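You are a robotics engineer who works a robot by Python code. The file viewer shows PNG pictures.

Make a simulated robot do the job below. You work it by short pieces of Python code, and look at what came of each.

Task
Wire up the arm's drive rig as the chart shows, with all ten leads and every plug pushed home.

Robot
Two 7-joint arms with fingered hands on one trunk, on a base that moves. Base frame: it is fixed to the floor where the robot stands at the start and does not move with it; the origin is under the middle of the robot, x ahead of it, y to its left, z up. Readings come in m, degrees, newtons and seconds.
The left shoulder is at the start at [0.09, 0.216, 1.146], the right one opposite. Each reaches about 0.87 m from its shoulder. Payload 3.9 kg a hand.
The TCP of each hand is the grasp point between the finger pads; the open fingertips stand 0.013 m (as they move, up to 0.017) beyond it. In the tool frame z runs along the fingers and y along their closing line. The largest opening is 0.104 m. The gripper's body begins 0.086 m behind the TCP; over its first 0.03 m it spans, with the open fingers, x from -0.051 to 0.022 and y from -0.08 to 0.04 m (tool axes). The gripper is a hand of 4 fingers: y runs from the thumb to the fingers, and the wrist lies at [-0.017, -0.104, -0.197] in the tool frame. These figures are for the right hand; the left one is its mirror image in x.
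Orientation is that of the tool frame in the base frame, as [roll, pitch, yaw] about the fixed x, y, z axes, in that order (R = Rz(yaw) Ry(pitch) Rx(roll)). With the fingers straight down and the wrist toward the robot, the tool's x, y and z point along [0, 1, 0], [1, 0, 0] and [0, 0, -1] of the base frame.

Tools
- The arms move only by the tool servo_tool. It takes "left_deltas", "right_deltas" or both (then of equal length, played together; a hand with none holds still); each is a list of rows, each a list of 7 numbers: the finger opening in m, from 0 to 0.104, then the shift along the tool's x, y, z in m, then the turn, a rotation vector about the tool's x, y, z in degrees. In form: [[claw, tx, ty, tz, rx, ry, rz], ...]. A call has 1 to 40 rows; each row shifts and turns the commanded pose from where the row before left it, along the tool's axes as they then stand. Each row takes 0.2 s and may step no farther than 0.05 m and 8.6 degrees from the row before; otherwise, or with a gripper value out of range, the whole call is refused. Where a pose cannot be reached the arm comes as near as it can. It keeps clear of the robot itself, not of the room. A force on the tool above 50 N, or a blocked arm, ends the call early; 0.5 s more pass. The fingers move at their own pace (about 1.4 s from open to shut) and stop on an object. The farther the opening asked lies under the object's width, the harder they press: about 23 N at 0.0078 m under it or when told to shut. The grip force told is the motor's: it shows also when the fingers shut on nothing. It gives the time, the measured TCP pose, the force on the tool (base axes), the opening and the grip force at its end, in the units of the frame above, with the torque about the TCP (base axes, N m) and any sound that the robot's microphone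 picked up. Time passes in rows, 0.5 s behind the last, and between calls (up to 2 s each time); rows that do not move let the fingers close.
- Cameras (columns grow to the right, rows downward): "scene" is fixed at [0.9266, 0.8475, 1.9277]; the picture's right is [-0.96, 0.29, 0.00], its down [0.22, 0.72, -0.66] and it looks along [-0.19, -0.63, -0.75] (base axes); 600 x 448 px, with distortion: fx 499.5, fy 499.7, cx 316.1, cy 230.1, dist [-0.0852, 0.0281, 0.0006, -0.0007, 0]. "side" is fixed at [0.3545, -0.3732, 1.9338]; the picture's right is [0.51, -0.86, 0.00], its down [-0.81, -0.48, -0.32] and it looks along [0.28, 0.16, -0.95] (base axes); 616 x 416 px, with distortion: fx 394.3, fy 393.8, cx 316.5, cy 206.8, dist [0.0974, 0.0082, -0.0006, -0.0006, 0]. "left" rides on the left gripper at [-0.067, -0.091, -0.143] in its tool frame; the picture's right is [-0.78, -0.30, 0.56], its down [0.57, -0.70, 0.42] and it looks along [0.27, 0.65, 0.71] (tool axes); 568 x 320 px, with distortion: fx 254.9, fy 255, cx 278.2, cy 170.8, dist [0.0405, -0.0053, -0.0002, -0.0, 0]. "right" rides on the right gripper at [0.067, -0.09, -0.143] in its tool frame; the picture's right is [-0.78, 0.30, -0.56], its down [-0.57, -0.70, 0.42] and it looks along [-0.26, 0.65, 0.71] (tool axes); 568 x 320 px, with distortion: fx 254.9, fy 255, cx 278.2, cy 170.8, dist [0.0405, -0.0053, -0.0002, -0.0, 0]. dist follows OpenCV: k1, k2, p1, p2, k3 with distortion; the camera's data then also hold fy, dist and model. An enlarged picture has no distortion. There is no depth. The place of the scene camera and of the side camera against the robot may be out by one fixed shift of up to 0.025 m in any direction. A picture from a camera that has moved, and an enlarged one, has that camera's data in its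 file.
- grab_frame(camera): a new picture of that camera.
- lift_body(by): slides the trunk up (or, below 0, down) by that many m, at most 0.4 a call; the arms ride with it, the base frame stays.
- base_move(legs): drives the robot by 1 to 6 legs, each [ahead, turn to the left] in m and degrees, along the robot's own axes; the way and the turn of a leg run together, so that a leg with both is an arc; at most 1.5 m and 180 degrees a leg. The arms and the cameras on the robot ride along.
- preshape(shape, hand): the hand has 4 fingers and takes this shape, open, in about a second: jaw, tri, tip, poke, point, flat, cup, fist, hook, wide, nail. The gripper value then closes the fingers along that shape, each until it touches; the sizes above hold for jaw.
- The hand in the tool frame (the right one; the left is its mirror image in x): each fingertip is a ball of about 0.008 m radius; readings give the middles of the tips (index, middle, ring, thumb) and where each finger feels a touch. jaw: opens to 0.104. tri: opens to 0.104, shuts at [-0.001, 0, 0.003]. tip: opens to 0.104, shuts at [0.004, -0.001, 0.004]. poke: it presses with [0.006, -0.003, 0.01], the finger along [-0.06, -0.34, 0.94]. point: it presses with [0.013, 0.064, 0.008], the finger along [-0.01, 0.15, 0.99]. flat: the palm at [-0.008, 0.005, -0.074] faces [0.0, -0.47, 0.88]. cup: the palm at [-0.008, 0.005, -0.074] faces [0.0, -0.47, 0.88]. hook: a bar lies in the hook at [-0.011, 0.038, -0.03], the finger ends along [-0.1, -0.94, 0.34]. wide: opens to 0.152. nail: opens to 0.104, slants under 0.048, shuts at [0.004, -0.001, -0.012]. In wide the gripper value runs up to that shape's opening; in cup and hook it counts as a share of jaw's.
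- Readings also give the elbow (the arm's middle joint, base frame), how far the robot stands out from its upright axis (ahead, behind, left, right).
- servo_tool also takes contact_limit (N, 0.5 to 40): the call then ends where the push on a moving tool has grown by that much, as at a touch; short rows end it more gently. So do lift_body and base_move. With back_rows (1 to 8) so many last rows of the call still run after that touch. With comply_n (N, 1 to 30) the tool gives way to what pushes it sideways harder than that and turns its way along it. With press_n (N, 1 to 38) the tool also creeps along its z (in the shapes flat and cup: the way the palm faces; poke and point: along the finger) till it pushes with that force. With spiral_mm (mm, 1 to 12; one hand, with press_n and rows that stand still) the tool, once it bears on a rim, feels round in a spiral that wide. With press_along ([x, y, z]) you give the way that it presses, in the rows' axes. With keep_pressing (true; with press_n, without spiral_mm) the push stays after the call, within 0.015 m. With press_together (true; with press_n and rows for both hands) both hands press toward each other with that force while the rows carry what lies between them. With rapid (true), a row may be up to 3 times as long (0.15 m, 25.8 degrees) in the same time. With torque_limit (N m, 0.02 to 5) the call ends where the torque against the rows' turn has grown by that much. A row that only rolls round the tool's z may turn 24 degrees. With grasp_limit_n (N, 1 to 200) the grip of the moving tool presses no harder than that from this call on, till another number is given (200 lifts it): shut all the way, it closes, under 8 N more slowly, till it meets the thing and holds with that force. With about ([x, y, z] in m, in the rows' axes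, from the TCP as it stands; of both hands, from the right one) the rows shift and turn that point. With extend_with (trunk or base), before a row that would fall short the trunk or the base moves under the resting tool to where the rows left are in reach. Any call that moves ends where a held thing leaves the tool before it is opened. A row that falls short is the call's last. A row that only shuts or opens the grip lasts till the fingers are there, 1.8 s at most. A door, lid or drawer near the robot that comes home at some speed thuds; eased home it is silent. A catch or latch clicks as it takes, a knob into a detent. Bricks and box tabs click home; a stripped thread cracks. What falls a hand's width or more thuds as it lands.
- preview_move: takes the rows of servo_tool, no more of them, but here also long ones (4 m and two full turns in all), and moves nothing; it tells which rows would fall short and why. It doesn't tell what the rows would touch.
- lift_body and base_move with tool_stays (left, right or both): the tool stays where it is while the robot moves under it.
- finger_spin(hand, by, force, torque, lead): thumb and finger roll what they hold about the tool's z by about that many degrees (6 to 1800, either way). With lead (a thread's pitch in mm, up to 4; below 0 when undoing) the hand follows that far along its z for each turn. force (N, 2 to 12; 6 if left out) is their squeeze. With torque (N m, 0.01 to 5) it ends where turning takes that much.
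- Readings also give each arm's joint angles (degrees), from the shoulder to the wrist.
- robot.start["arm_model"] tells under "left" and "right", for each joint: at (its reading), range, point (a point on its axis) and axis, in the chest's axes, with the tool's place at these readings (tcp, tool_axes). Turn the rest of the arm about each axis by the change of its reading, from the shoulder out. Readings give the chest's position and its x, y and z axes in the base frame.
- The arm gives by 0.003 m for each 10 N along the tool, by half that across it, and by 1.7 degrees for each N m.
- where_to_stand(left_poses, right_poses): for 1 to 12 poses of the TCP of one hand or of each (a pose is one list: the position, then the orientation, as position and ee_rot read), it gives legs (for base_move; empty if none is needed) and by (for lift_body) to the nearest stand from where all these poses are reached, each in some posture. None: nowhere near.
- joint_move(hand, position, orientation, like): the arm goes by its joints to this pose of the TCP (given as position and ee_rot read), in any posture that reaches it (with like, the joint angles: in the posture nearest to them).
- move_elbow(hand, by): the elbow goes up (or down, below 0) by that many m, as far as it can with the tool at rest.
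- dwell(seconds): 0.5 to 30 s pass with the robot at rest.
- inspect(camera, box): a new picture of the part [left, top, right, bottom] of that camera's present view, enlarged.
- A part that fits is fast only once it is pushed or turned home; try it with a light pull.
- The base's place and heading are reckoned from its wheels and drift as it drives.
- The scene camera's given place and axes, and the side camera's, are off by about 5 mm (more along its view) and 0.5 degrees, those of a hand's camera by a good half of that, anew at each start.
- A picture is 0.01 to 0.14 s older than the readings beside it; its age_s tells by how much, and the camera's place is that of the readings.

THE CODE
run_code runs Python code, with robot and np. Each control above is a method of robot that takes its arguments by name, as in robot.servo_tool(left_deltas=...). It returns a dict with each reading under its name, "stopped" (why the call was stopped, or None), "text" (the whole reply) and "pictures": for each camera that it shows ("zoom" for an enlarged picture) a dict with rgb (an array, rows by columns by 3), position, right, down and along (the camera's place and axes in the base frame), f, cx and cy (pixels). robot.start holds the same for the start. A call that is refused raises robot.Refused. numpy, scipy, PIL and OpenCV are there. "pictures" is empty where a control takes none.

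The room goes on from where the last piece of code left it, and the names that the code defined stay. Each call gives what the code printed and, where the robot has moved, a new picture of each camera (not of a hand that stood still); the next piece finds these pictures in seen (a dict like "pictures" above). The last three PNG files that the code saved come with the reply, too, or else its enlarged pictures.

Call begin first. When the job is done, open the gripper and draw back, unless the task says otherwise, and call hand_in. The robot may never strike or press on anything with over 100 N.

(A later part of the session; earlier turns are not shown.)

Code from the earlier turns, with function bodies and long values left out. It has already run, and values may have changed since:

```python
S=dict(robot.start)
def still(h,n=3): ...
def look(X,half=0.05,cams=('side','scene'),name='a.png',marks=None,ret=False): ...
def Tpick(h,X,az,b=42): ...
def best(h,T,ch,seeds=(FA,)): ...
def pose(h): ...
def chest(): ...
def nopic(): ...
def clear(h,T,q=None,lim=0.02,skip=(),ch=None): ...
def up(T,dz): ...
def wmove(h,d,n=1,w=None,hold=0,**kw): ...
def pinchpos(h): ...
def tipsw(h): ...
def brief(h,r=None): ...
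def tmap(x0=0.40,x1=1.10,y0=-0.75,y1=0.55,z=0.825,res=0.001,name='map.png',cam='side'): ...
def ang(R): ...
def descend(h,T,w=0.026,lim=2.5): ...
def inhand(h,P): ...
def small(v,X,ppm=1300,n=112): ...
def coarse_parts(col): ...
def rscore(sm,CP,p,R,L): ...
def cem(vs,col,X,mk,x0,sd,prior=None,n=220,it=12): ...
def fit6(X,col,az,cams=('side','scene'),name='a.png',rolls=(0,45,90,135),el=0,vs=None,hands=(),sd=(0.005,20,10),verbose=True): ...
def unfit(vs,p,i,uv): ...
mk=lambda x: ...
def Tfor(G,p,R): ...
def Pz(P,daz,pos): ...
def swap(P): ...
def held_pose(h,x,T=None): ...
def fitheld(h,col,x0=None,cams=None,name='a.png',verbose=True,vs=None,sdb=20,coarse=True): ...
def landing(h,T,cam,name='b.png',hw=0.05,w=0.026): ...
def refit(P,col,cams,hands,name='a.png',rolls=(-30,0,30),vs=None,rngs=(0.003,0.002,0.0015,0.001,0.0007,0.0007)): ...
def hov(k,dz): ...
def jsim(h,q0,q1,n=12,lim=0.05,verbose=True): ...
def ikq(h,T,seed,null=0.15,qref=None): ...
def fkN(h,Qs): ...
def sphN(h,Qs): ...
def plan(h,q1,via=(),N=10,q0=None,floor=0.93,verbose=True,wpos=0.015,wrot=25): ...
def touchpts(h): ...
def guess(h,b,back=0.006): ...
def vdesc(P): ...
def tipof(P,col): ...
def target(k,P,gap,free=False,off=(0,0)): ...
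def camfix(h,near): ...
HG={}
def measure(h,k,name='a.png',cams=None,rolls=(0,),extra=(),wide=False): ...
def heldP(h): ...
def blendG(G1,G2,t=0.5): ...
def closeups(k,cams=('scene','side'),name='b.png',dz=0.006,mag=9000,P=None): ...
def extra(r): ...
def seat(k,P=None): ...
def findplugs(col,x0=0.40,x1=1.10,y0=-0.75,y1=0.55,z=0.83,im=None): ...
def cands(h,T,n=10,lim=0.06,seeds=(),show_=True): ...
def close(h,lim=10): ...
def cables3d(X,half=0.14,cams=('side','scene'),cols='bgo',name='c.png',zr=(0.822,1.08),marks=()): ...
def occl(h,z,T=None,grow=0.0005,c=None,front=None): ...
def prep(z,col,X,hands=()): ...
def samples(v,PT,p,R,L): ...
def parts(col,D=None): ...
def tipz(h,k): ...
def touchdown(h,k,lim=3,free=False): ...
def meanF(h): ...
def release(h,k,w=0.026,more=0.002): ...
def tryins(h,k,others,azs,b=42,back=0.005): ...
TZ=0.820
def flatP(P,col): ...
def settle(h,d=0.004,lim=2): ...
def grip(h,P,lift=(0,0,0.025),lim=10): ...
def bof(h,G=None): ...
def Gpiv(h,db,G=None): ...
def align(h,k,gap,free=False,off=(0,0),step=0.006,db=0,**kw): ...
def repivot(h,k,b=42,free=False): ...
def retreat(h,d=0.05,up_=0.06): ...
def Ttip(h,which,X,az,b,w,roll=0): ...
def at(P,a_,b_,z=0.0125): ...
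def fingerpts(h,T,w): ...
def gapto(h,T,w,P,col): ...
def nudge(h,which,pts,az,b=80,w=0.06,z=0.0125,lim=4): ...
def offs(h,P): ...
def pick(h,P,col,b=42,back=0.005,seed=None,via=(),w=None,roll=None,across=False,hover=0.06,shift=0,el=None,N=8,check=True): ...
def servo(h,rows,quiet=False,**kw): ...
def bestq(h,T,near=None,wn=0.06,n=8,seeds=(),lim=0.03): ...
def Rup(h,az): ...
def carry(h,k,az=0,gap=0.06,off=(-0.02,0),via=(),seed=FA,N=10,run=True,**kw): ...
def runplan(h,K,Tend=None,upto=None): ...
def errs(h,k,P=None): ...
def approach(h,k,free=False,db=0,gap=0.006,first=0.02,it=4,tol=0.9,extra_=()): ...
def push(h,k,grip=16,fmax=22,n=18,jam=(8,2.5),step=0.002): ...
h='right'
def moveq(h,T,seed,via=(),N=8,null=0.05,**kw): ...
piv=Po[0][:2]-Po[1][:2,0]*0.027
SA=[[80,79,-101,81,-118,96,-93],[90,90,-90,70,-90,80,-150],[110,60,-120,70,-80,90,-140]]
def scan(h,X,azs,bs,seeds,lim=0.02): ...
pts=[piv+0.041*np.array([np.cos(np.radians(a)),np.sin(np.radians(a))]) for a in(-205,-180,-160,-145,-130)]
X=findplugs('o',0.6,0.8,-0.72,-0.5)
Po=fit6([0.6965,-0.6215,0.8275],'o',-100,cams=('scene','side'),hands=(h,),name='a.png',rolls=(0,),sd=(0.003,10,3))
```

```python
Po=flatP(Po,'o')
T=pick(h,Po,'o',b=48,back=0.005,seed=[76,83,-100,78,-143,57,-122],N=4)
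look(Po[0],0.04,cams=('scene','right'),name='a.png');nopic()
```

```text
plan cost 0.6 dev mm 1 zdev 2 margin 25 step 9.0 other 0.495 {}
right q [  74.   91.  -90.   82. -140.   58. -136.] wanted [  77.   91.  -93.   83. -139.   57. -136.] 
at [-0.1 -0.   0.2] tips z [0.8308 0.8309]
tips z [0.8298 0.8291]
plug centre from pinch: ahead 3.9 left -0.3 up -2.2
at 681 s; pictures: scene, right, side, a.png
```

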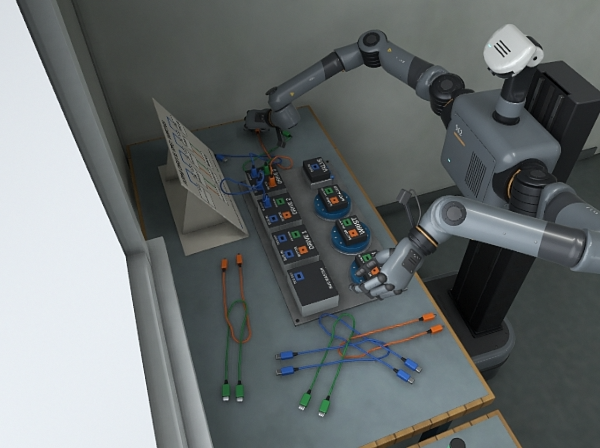

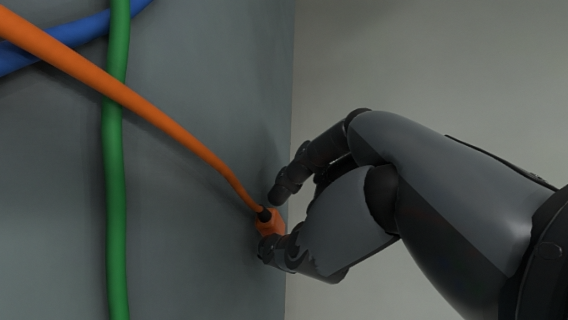

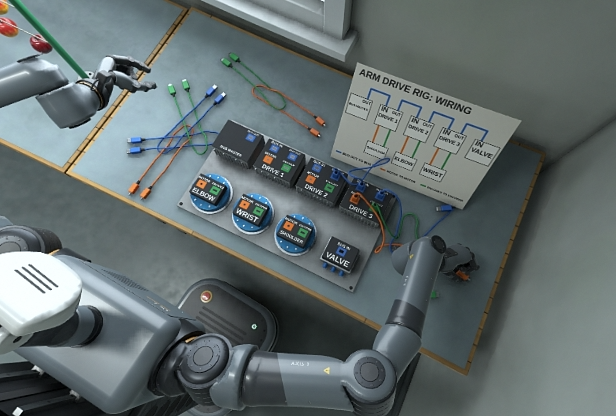

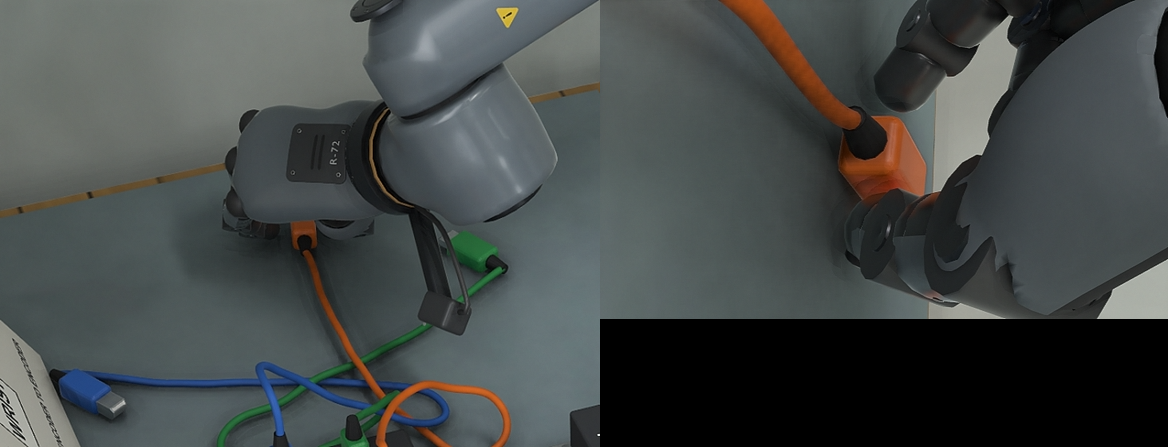

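```python
ok=grip(h,Po,lift=(0,0,0.03),lim=16)
if ok:
    r=wmove(h,[-0.02,0.01,0.06],n=8,contact_limit=4);brief(h,r)
    print('b',bof(h))
    k='WR_mot'
    carry(h,k,az=0,gap=0.07,off=(-0.01,0),via=[(0.58,-0.50,0.99),(0.53,-0.33,1.0),(0.53,-0.15,1.0)],seed=[125,13,-112,107,-93,90,51],N=12,run=False)
    print(carry.K.round())
look(pinchpos(h),0.04,cams=('scene','right'),name='a.png');nopic()
```

```text
right p=[0.7027, -0.6165, 0.8349] F=[0.1, -0.4, 0.5] w=0.0098 g=16.1 q=[69, 85, -91, 79, -144, 55, -129] | right_touch: [[0.0062, 0.0075, 0.0043], -, -, [-0.0005, -0.0059, 0.0017]]
contact span 16.1 (array([0.0057, 0.0079, 0.004 ]), array([ 0.0015, -0.0075,  0.0023]))
right p=[0.6831, -0.6052, 0.9262] F=[-0.4, -0.2, -0.5] w=0.0099 g=16.1 q=[75, 96, -87, 90, -139, 61, -138] | right_touch: [[0.0059, 0.008, 0.0035], -, -, [0.0018, -0.0065, 0.0028]]
b 48.02911129175225
ins q [ 124.   17. -111.  108.  -91.   88.   43.] margin 27
plan cost 5.5 dev mm 3 zdev 5 margin 10 step 16.0 other 0.145 {}
[[  75.   96.  -87.   90. -139.   61. -138.]
 [  82.  102.  -90.  101. -136.   72. -124.]
 [  88.  106.  -92.  110. -133.   83. -109.]
 [  95.  110.  -94.  118. -129.   92.  -95.]
 [ 101.  110.  -96.  125. -124.   98.  -80.]
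 [ 106.  107.  -99.  130. -117.  103.  -64.]
 [ 111.  102. -101.  133. -110.  105.  -49.]
 [ 115.   93. -102.  134. -103.  105.  -33.]
 [ 119.   81. -103.  134.  -98.  104.  -18.]
 [ 122.   67. -103.  132.  -93.  102.   -3.]
 [ 125.   53. -104.  127.  -90.   99.   11.]
 [ 128.   39. -105.  121.  -87.   96.   24.]
 [ 131.   26. -105.  112.  -85.   93.   37.]]
at 687 s; pictures: scene, right, side, a.png
```

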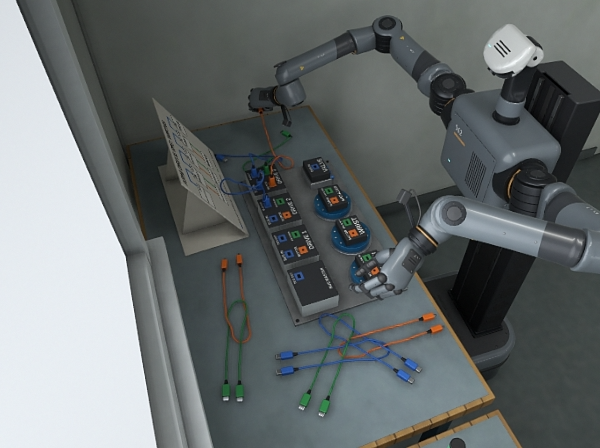

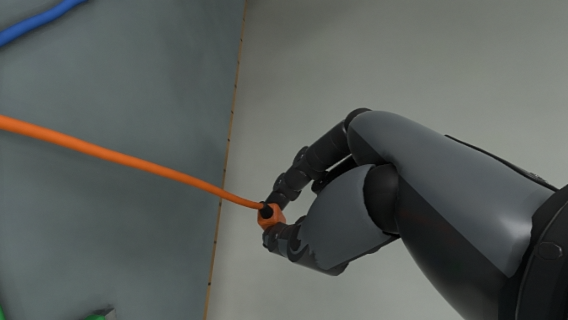

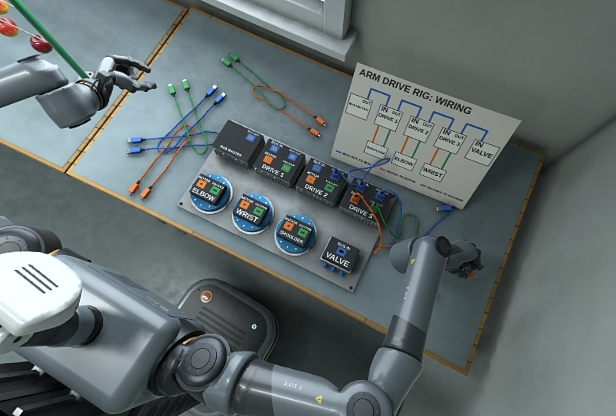

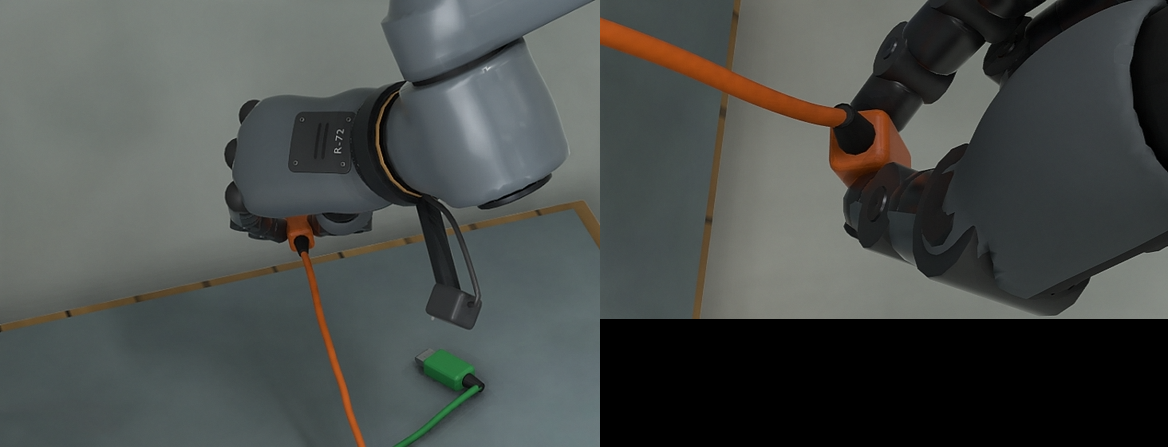

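```python
runplan(h,carry.K,upto=8);still(h)
print(touchpts(h),meanF(h))
look([0.66,-0.38,0.90],0.2,cams=('scene','side'),name='a.png');nopic()
```

```text
right q [ 111.   93.  -97.  134. -103.  106.  -34.] wanted [ 115.   93. -102.  134. -103.  105.  -33.] 
(array([0.007 , 0.0069, 0.0037]), array([ 0.0021, -0.0071,  0.0029])) [ 0.08 -0.22 -0.28]
at 696 s; pictures: scene, right, side, a.png
```

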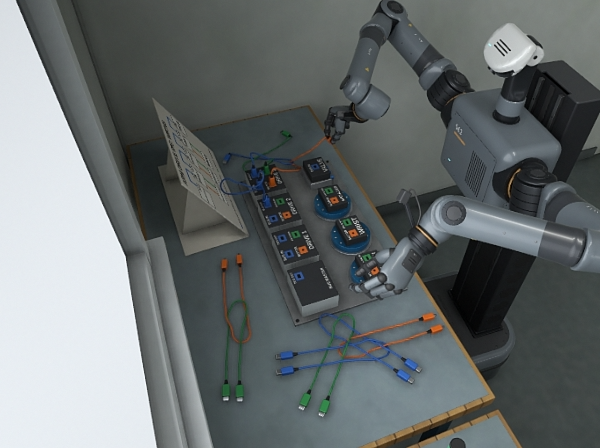

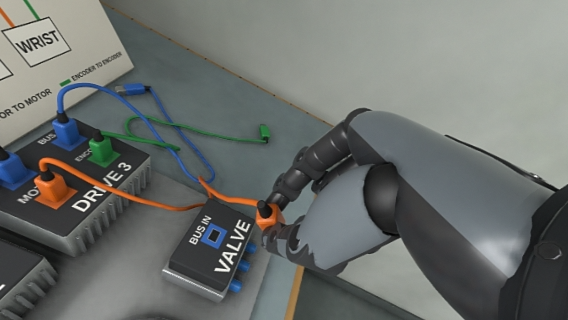

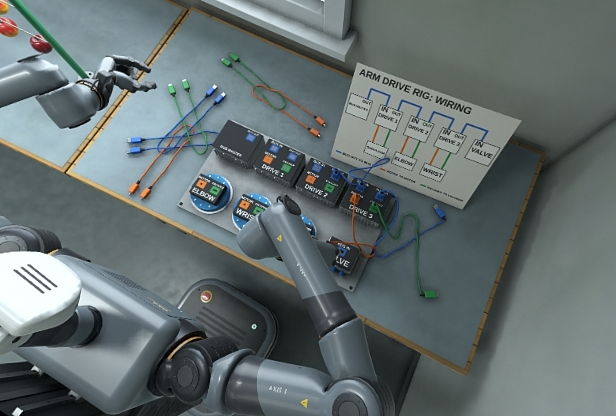

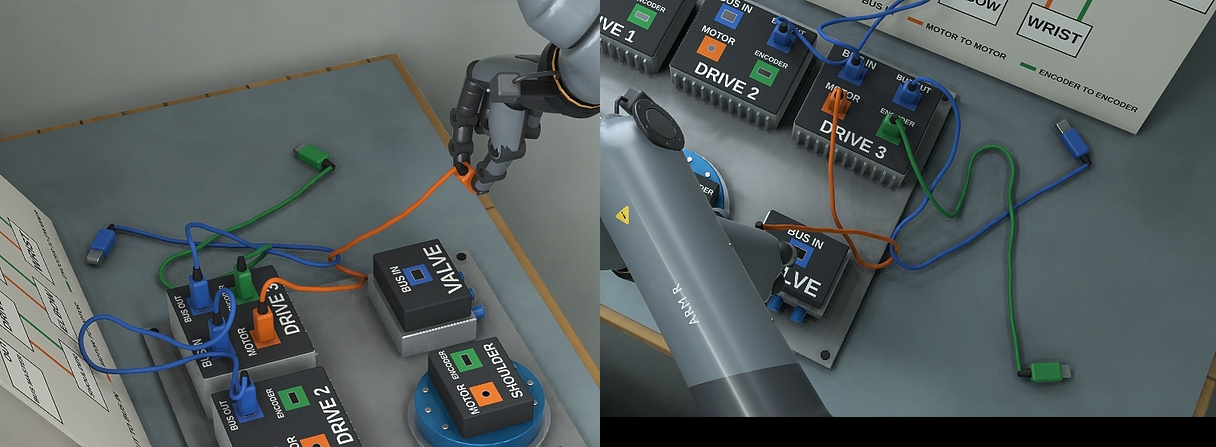

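```python
runplan(h,carry.K[7:],upto=4);still(h)
print(touchpts(h),meanF(h))
if np.linalg.norm(meanF(h))<2:
    runplan(h,carry.K[10:],carry.T);still(h);print(touchpts(h),meanF(h))
look([0.66,-0.28,0.90],0.27,cams=('scene','side'),name='b.png');P=measure(h,k,wide=True);nopic()
```

```text
right q [ 123.   54. -102.  127.  -91.  100.   11.] wanted [ 125.   53. -104.  127.  -90.   99.   11.] 
(array([0.0059, 0.0066, 0.0034]), array([ 0.0002, -0.0069,  0.0034])) [ 0.26 -0.06 -0.58]
right q [ 130.   26. -105.  112.  -86.   94.   37.] wanted [ 131.   26. -105.  112.  -85.   93.   37.] 
(array([0.0068, 0.0072, 0.004 ]), array([ 0.002 , -0.0069,  0.0026])) [ 0.16 -0.98 -0.32]
WR_mot: tip dx -7.6 dy -0.8 dz 72.0 | lean x 0.2 y -2.6 twist 5.8 | b 48 ['right', 'scene', 'side'] [32.5 29.3 13. ] g 16.1
at 703 s; pictures: scene, right, side, b.png, a.png
```

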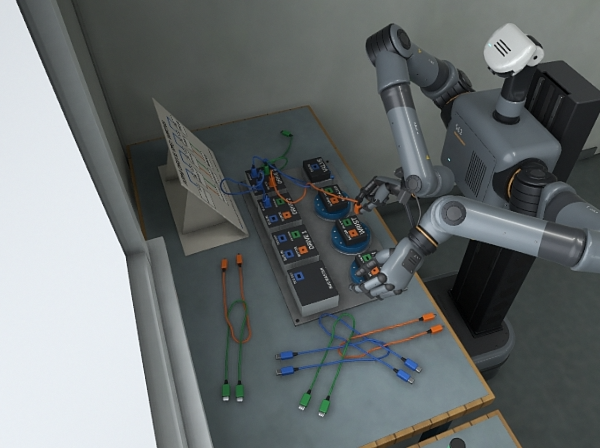

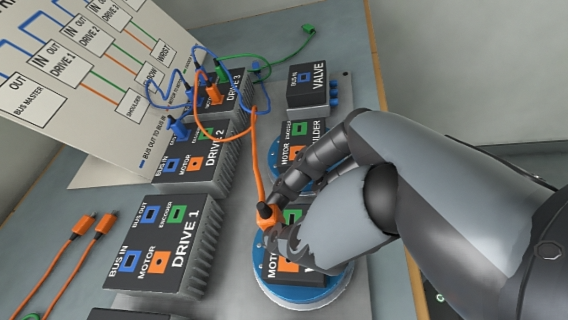

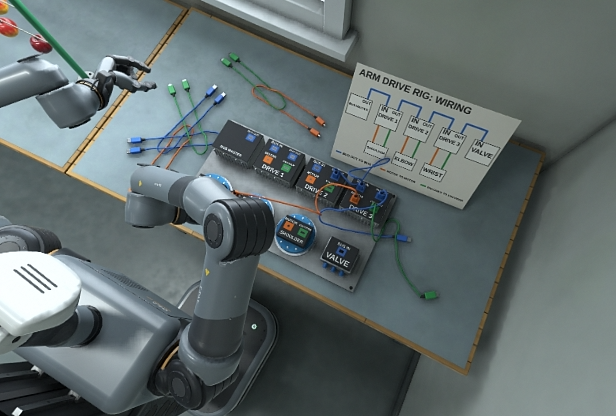

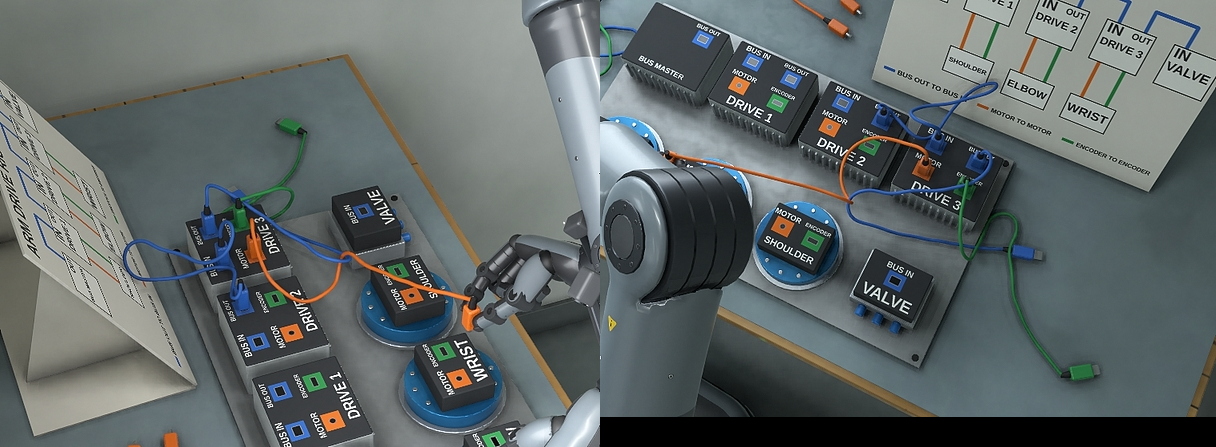

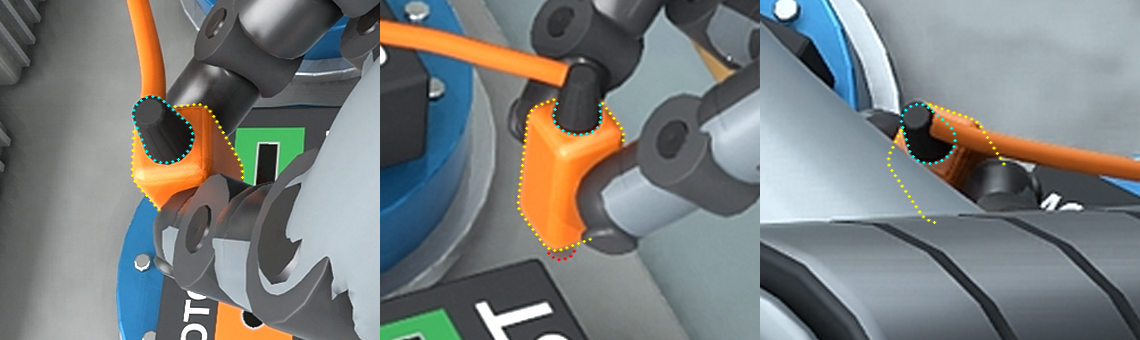

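```python
ok=approach(h,k)
print(ok,meanF(h))
if ok:touchdown(h,k)
closeups(k,cams=('scene','right'));nopic()
```

```text
WR_mot: tip dx 0.8 dy 1.7 dz 19.9 | lean x 0.4 y 0.8 twist 0.2 | b 48 ['right', 'scene'] [30.1 29.2] g 15.8
WR_mot: tip dx 0.9 dy -1.6 dz 7.4 | lean x 0.6 y -1.6 twist -1.7 | b 47 ['right', 'scene'] [28.2 24.1] g 16.1
WR_mot: tip dx 0.6 dy 0.0 dz 7.7 | lean x 0.8 y -2.0 twist -1.1 | b 47 ['right', 'scene'] [29.2 24.6] g 15.6
True [ 0.16 -0.98 -0.32]
touch: tip z -1.6 [0.1, -1.0, 0.4] stopped
at 710 s; pictures: scene, right, side, a.png, b.png
```

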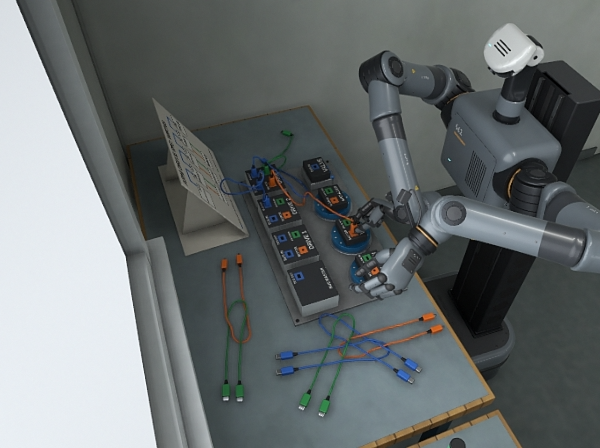

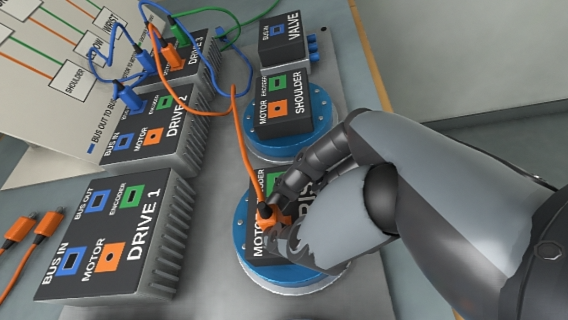

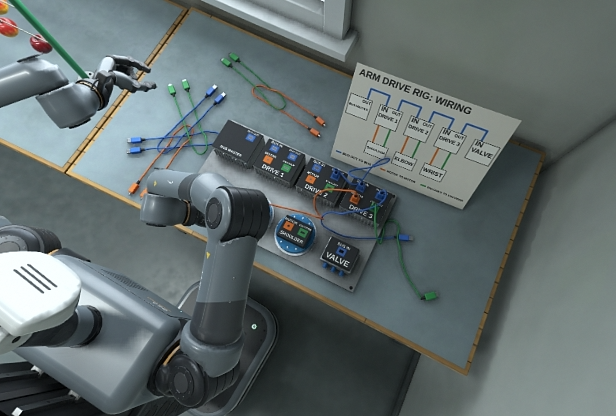

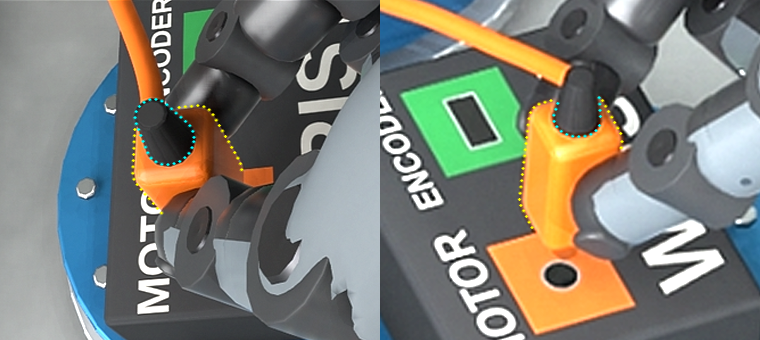

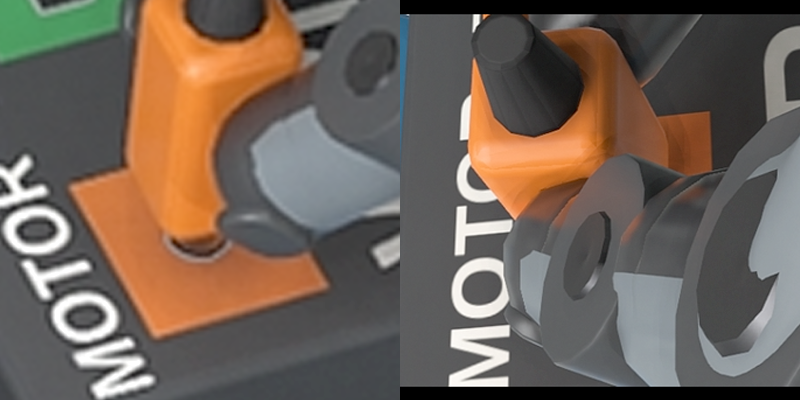

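```python
if push(h,k):
    release(h,k,w=0.024);r=retreat(h,0.04,0.08);brief(h,r)
closeups(k,cams=('scene','right'));nopic()
```

```text
right p=[0.5421, -0.0023, 0.896] F=[0.1, -2.6, 10.2] w=0.0098 g=15.9 q=[121, 16, -110, 104, -89, 90, 47] | right_touch: [[0.0058, 0.0075, 0.0036], -, -, [0.0015, -0.0073, 0.0027]] | heard: snap
push 1.9mm/4.1N 2.3mm/5.7N 4.3mm/8.4N 4.7mm/9.7N 7.2mm/9.4N 9.2mm/10.8N heard: snap F [ 0.25 -3.24 10.81] g 15.9 
home F [ 1.16 -3.54 15.39] depth 9.0 
right p=[0.5157, -0.0025, 1.003] F=[-0.3, 0.2, 0.2] w=0.0245 g=0.2 q=[130, 28, -100, 112, -80, 99, 41]
at 727 s; pictures: scene, right, side, b.png
```

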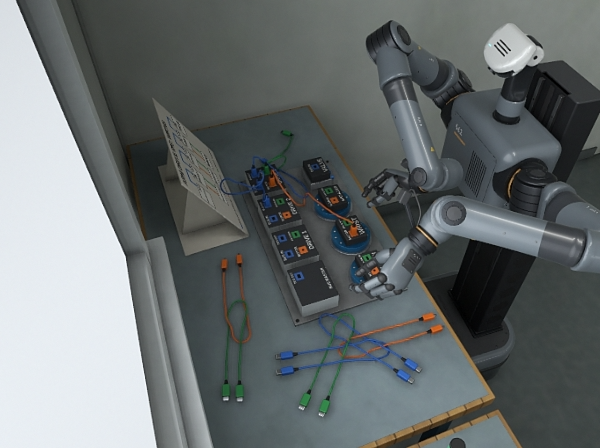

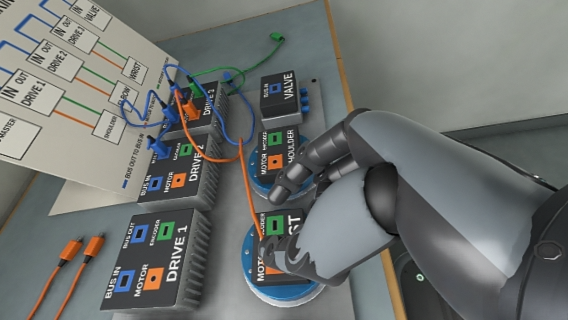

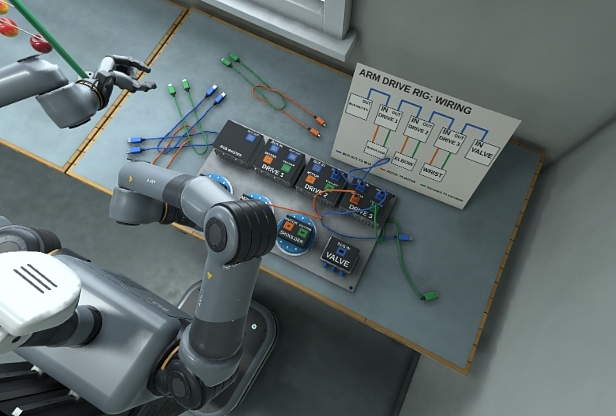

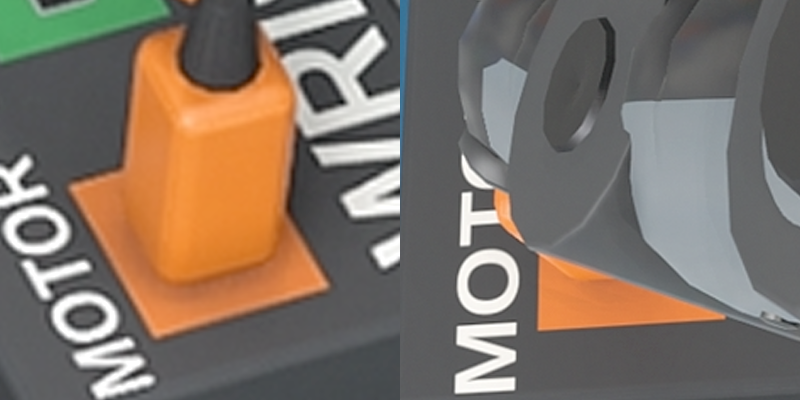

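```python
tmap(0.45,0.95,-0.72,0.05,name='map.png');
Xg=findplugs('g',0.5,0.9,-0.72,-0.42);Xb=findplugs('b',0.5,0.9,-0.72,-0.40);print(Xg,Xb)
Pg=fit6(Xg[0],'g',-57,name='a.png',rolls=(0,))
look([0.69,-0.40,0.85],0.10,cams=('side','scene'),name='b.png')
scan(h,Pg[0]+[0,0,0.003],(ang(Pg[1])[0],),(42,48,55),SA+[[46,96,-70,88,-160,27,-135]]);nopic()
```

```text
[array([ 0.599, -0.571,  0.83 ])] [array([ 0.711, -0.44 ,  0.83 ])]
g p=[ 0.5996 -0.5719  0.8258] az=-44.1 el=-0.1 roll=0.2 ['side', 'scene'] [53.4 46.3] coarse 1867 alts [(100, 0)]
42 -44.13585599904504 -99 None
48 -44.13585599904504 1 ([104, 118, -141, 97, -139, -10, -171], [])
55 -44.13585599904504 18 ([15, 115, -53, 97, -146, -12, -147], [])
at 727 s; pictures: map.png, a.png, b.png
```

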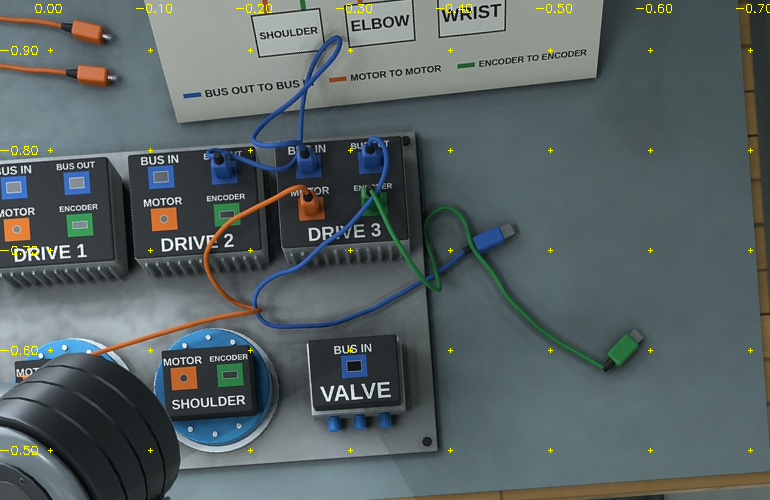

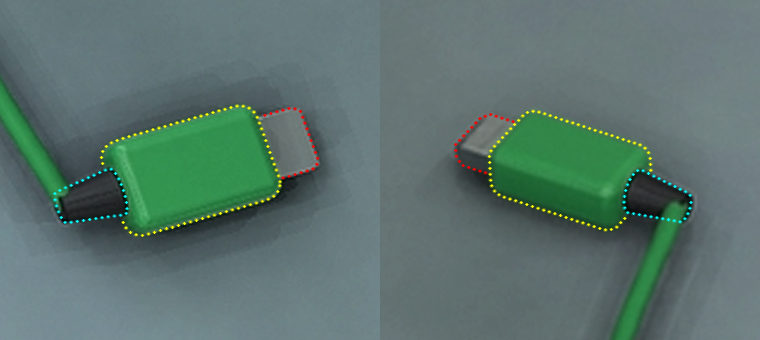

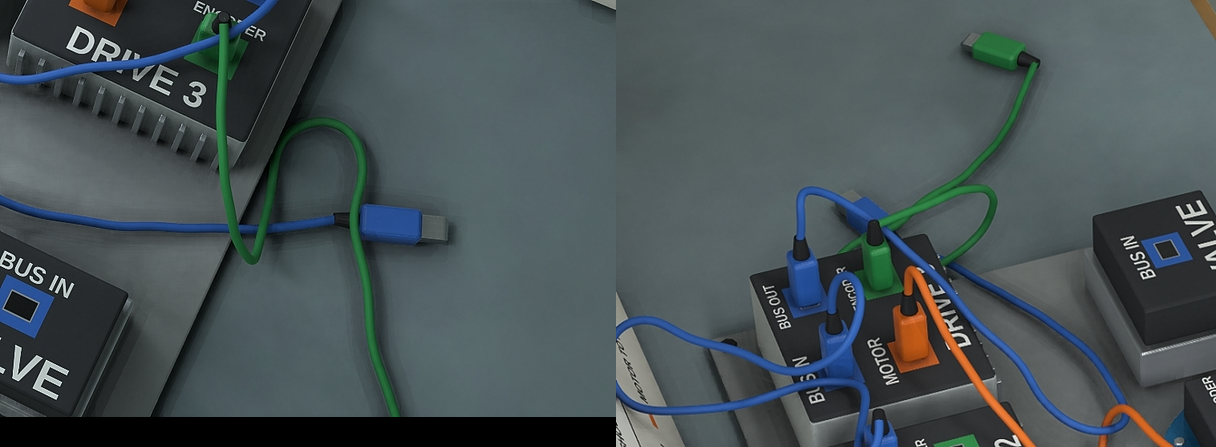

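```python
def arc(P,a0,a1,rad=0.041,n=6,pv=0.027):
    piv=P[0][:2]-P[1][:2,0]*pv
    return [piv+rad*np.array([np.cos(np.radians(a)),np.sin(np.radians(a))]) for a in np.linspace(a0,a1,n)]
pts=arc(Pg,-6,-76);print(np.round(pts,3))
scan(h,[0.575,-0.578,0.829],(-85,-95,-105,-115),(42,46),SA)
Ts=[Ttip(h,0,[p[0],p[1],TZ+0.0115],-120,80,0.06) for p in pts]
for T in(up(Ts[0],0.06),Ts[0],Ts[-1]):
    m,q=best(h,T,chest(),SA);print(round(m),q.round(),clear(h,T,q,0.02))
```

```text
[[ 0.621 -0.557]
 [ 0.619 -0.567]
 [ 0.614 -0.576]
 [ 0.608 -0.584]
 [ 0.6   -0.589]
 [ 0.59  -0.593]]
42 -85 -99 None
42 -95 2 ([47, 103, -75, 114, -162, 67, -115], [])
42 -105 8 ([67, 98, -95, 109, -156, 76, -112], [('plate', 'cam', 20), ('V', 'cam', 18)])
42 -115 15 ([75, 92, -102, 103, -149, 82, -109], [('plate', 'cam', 20), ('V', 'cam', 18)])
46 -85 -99 None
46 -95 5 ([45, 105, -72, 114, -159, 63, -115], [])
46 -105 10 ([64, 100, -91, 110, -154, 72, -112], [])
46 -115 17 ([72, 95, -97, 104, -147, 79, -109], [])
35 [  63.  112.  -78.  106. -118.   59. -112.] []
40 [  50.  106.  -71.  104. -124.   56. -105.] []
34 [  53.  113.  -79.  104. -123.   48. -108.] []
at 727 s; pictures: none, as the robot has not moved
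```

```python
pts=arc(Pg,-6,-87,n=7)
T0=up(Ttip(h,0,[pts[0][0],pts[0][1],TZ+0.0115],-120,80,0.06),0.07)
servo(h,[[0.06,0,0,0,0,0,0]],quiet=True)
moveq(h,T0,[63,112,-78,106,-118,59,-112],via=[(0.52,-0.2,1.06),(0.56,-0.45,1.04)],N=9)
nudge(h,0,pts,-120,b=80,w=0.06,z=0.0115)
moveq(h,Tpick(h,[0.66,-0.48,1.02],-120,60),[85,100,-95,100,-130,60,-120],N=4)
Xg=findplugs('g',0.5,0.7,-0.72,-0.5);print(Xg)
Pg=fit6([0.572,-0.578,0.826],'g',-112,name='a.png',rolls=(0,),hands=(h,));nopic()
```

```text
plan cost 7.4 dev mm 11 zdev 6 margin 10 step 21.0 other 0.127 {}
right q [  64.  113.  -78.  106. -117.   60. -114.] wanted [  52.  113.  -66.  106. -116.   60. -113.] 
sim margin 34 err 0.0 q [  46  113  -73  105 -123   47 -107] {}
plan cost 1.1 dev mm 2 zdev 1 margin 22 step 13.0 other 0.49 {}
right q [  89.   92.  -83.   96. -126.   94. -124.] wanted [  94.   92.  -88.   96. -125.   93. -123.] 
[array([ 0.571, -0.578,  0.83 ])]
g p=[ 0.5719 -0.5792  0.8256] az=-118.8 el=0.0 roll=0.8 ['side', 'scene'] [62.2 40.2] coarse 1726 alts [(102, 1)]
at 753 s; pictures: scene, right, side, a.png
```

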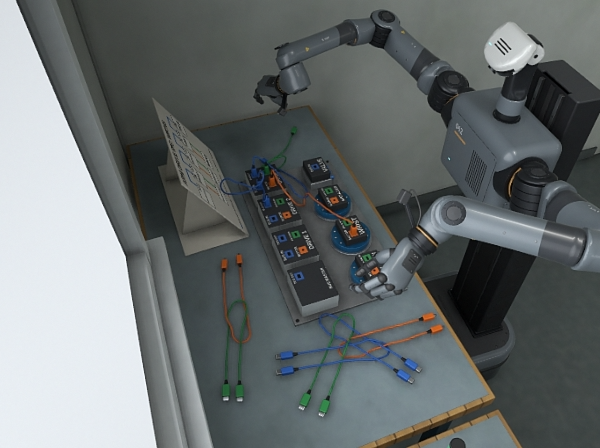

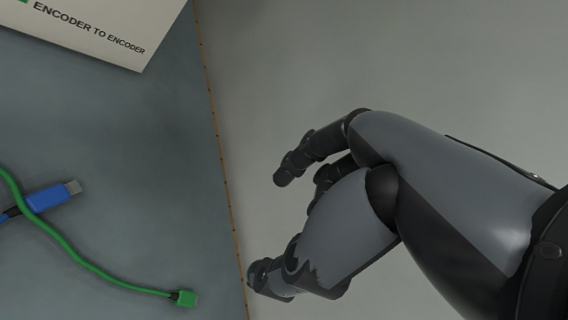

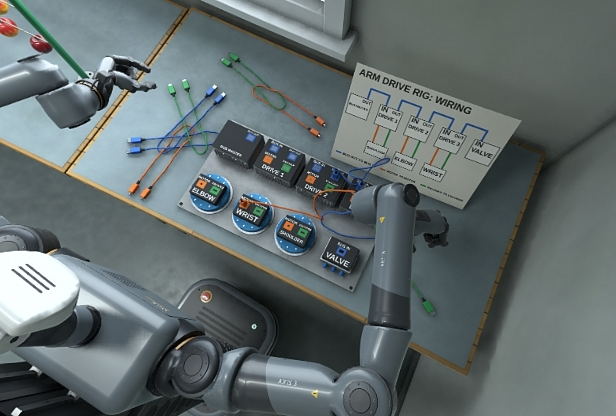

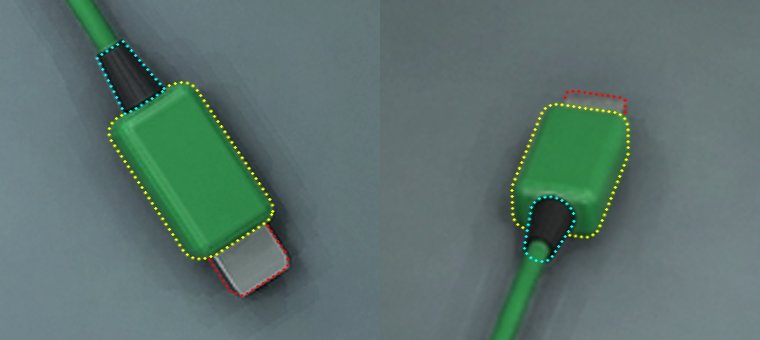

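```python
Pg=flatP(Pg,'g')
T=pick(h,Pg,'g',b=45,back=0.008,seed=[72,95,-97,104,-147,79,-109],N=4)
look(Pg[0],0.04,cams=('scene','right'),name='a.png');nopic()
```

```text
plan cost 15.2 dev mm 8 zdev 6 margin 21 step 9.0 other 0.491 {}
right q [  72.   98.  -88.  105. -142.   86. -119.] wanted [  71.   98.  -87.  105. -142.   86. -119.] 
at [-0.1 -1.1 -0.2] tips z [0.8303 0.8303]
tips z [0.8302 0.8302]
plug centre from pinch: ahead 7.7 left -0.5 up -5.0
at 764 s; pictures: scene, right, side, a.png
```

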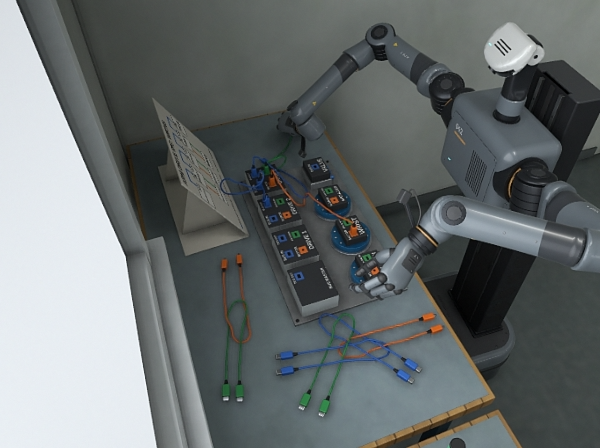

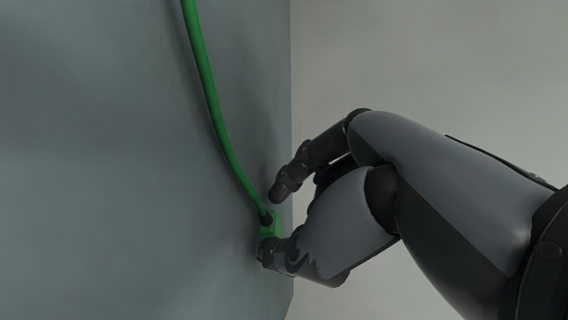

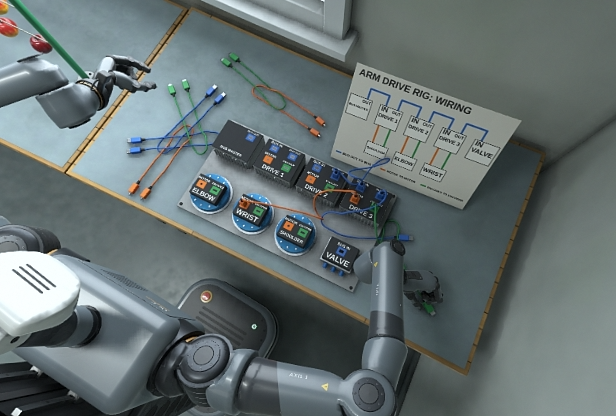

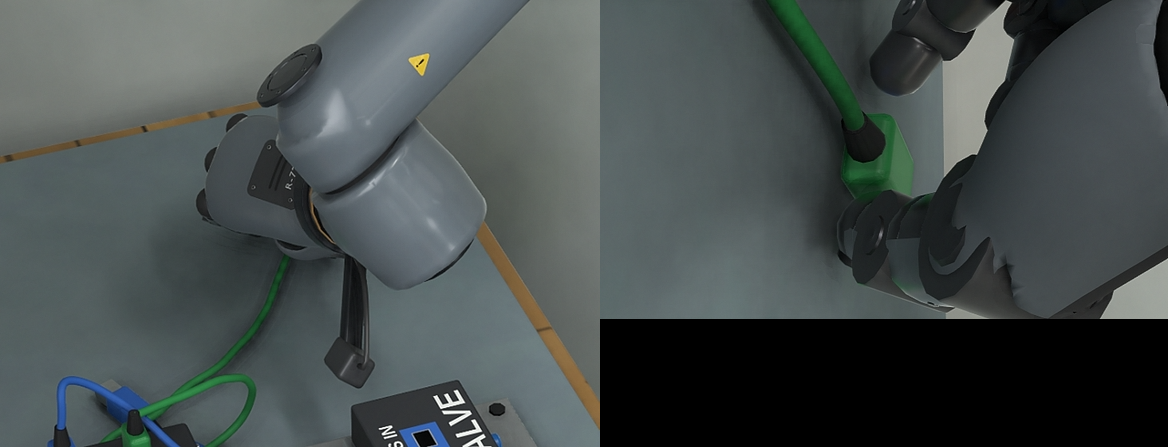

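```python
still(h);F0=meanF(h)
for i in range(4):
    wmove(h,[0,0,-0.001],n=1,hold=3);F=meanF(h);print(tipsw(h)[:,2],F,S['right_touch'] if 'right_touch' in S else None)
    if F[2]-F0[2]>1.2:break
print(offs(h,Pg))
```

```text
[0.8306 0.8307] [-0.44 -0.5   3.7 ] [None, None, None, [0.0042, -0.0245, 0.0125]]
plug centre from pinch: ahead 8.3 left -0.4 up -5.4
at 766 s; pictures: scene, side
```

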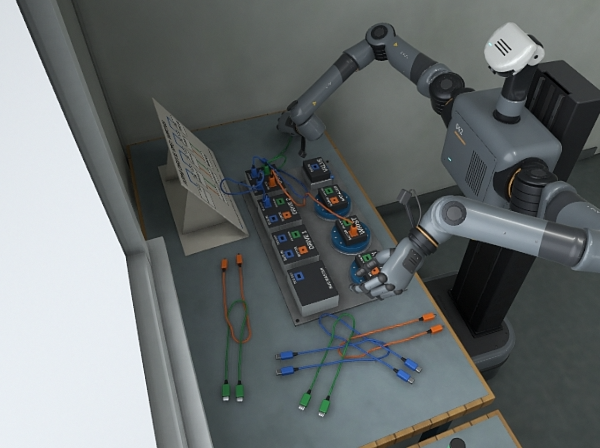

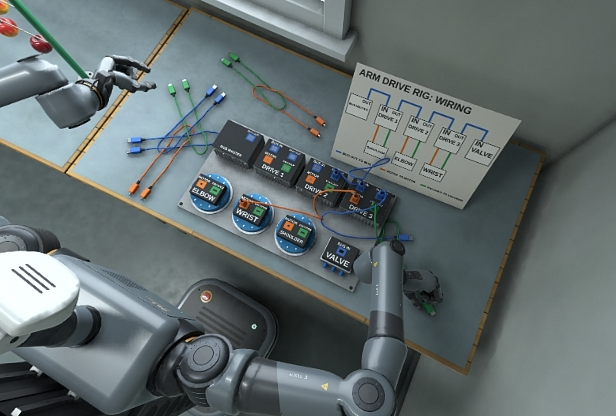

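```python
p,R=pose(h);print('nail z',(p+R@np.array([0.0042,-0.0245,0.0125]))[2])
wmove(h,[0,0,0.0005]);servo(h,[[0.020,0,0,0,0,0,0]]*3,quiet=True,grasp_limit_n=8);print(tipsw(h)[:,2],meanF(h),S['right_touch'] if 'right_touch' in S else None)
for i in range(3):
    if meanF(h)[2]>2:break
    wmove(h,[0,0,-0.0007],n=1,hold=3);print(tipsw(h)[:,2],meanF(h),S.get('right_touch'))
print(offs(h,Pg))
ok=grip(h,Pg,lift=(0,0,0.012),lim=12)
look(Pg[0],0.04,cams=('side','right'),name='a.png');nopic()
```

```text
nail z 0.8208456412736883
[0.8297 0.8324] [-0.15 -0.01  1.75] [[0.0081, 0.0107, 0.0074], None, None, [0.0017, -0.0086, 0.0016]]
[0.8291 0.8302] [0.13 0.41 2.5 ] [[0.0106, 0.0148, 0.011], None, None, [0.0034, -0.0169, 0.0088]]
plug centre from pinch: ahead 10.2 left -1.9 up -3.8
right p=[0.5829, -0.5694, 0.835] F=[1.2, 0.7, 2.9] w=0.0163 g=11.9 q=[66, 92, -90, 100, -145, 84, -112] | right_touch: [[0.0078, 0.0104, 0.0053], -, -, [0.0011, -0.0079, 0.0016]]
contact span 19.0 (array([0.0072, 0.0086, 0.0022]), array([ 0.0018, -0.0096,  0.0033]))
at 771 s; pictures: scene, right, side, a.png
```

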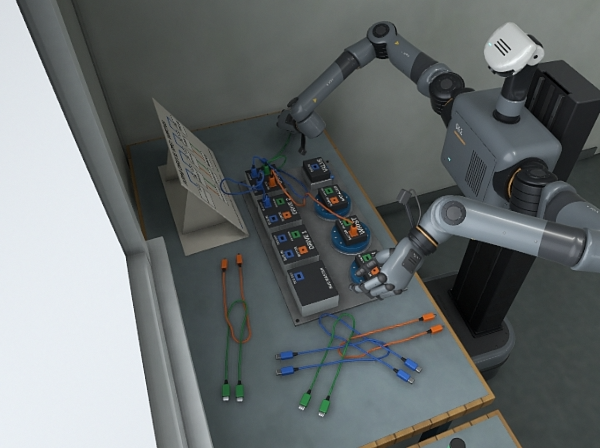

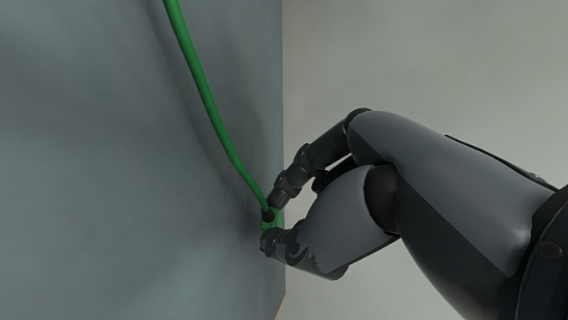

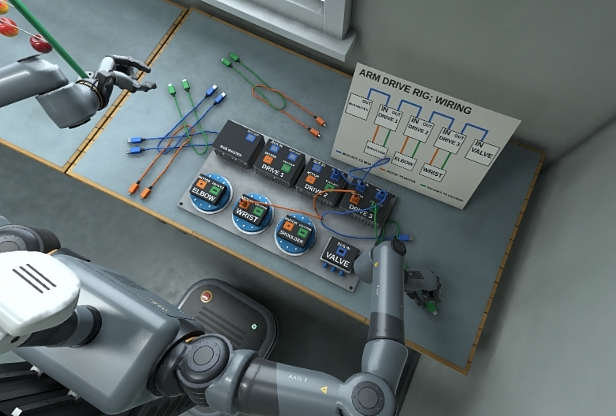

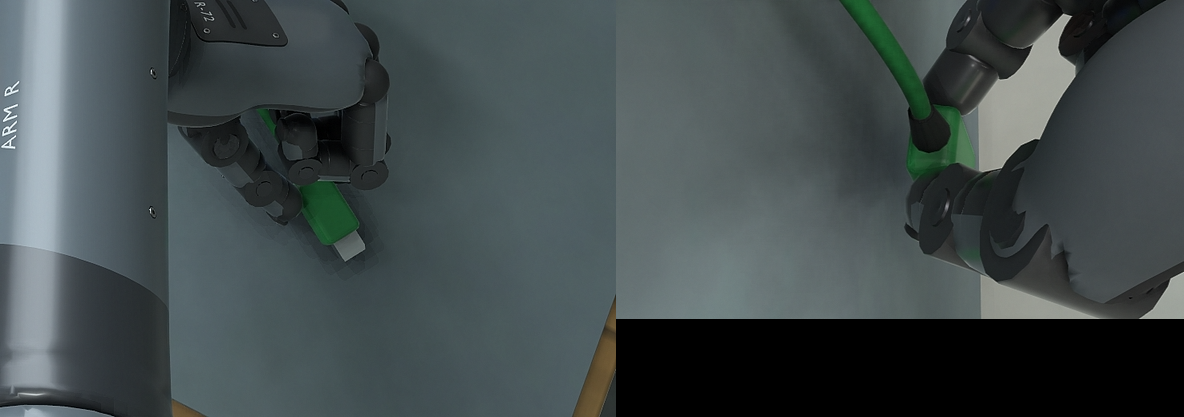

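```python
servo(h,[[0,0,0,0,0,0,0]]*2,quiet=True,grasp_limit_n=16)
r=wmove(h,[0,0,0.02],n=4,hold=2);brief(h,r)
P2=refit(heldP(h),'g',('side','right'),(h,),rolls=(-15,0,15))
def contacts(h,P):
    p,R=pose(h);return [((P[1].T@(p+R@t-P[0]))*1000).round(1) for t in touchpts(h)]
print(contacts(h,P2));HG[h]=inhand(h,P2);print(bof(h));nopic()
```

```text
right p=[0.58, -0.5684, 0.8656] F=[0.7, 0.5, 0.2] w=0.0157 g=7.3 q=[68, 95, -88, 103, -143, 86, -115] | right_touch: [[0.0075, 0.0089, 0.0042], -, -, [0.0022, -0.0087, 0.003]]
g p=[ 0.5733 -0.5814  0.8547] az=-117.1 el=-2.1 roll=-4.6 ['side', 'right'] [27.9 20.9] alts [(49, -5), (49, -5), (49, -5)]
[array([-11.2,   7.4,   4.4]), array([-12.2, -11. ,   4.5])]
42.98994151985859
at 773 s; pictures: scene, right, side, a.png
```

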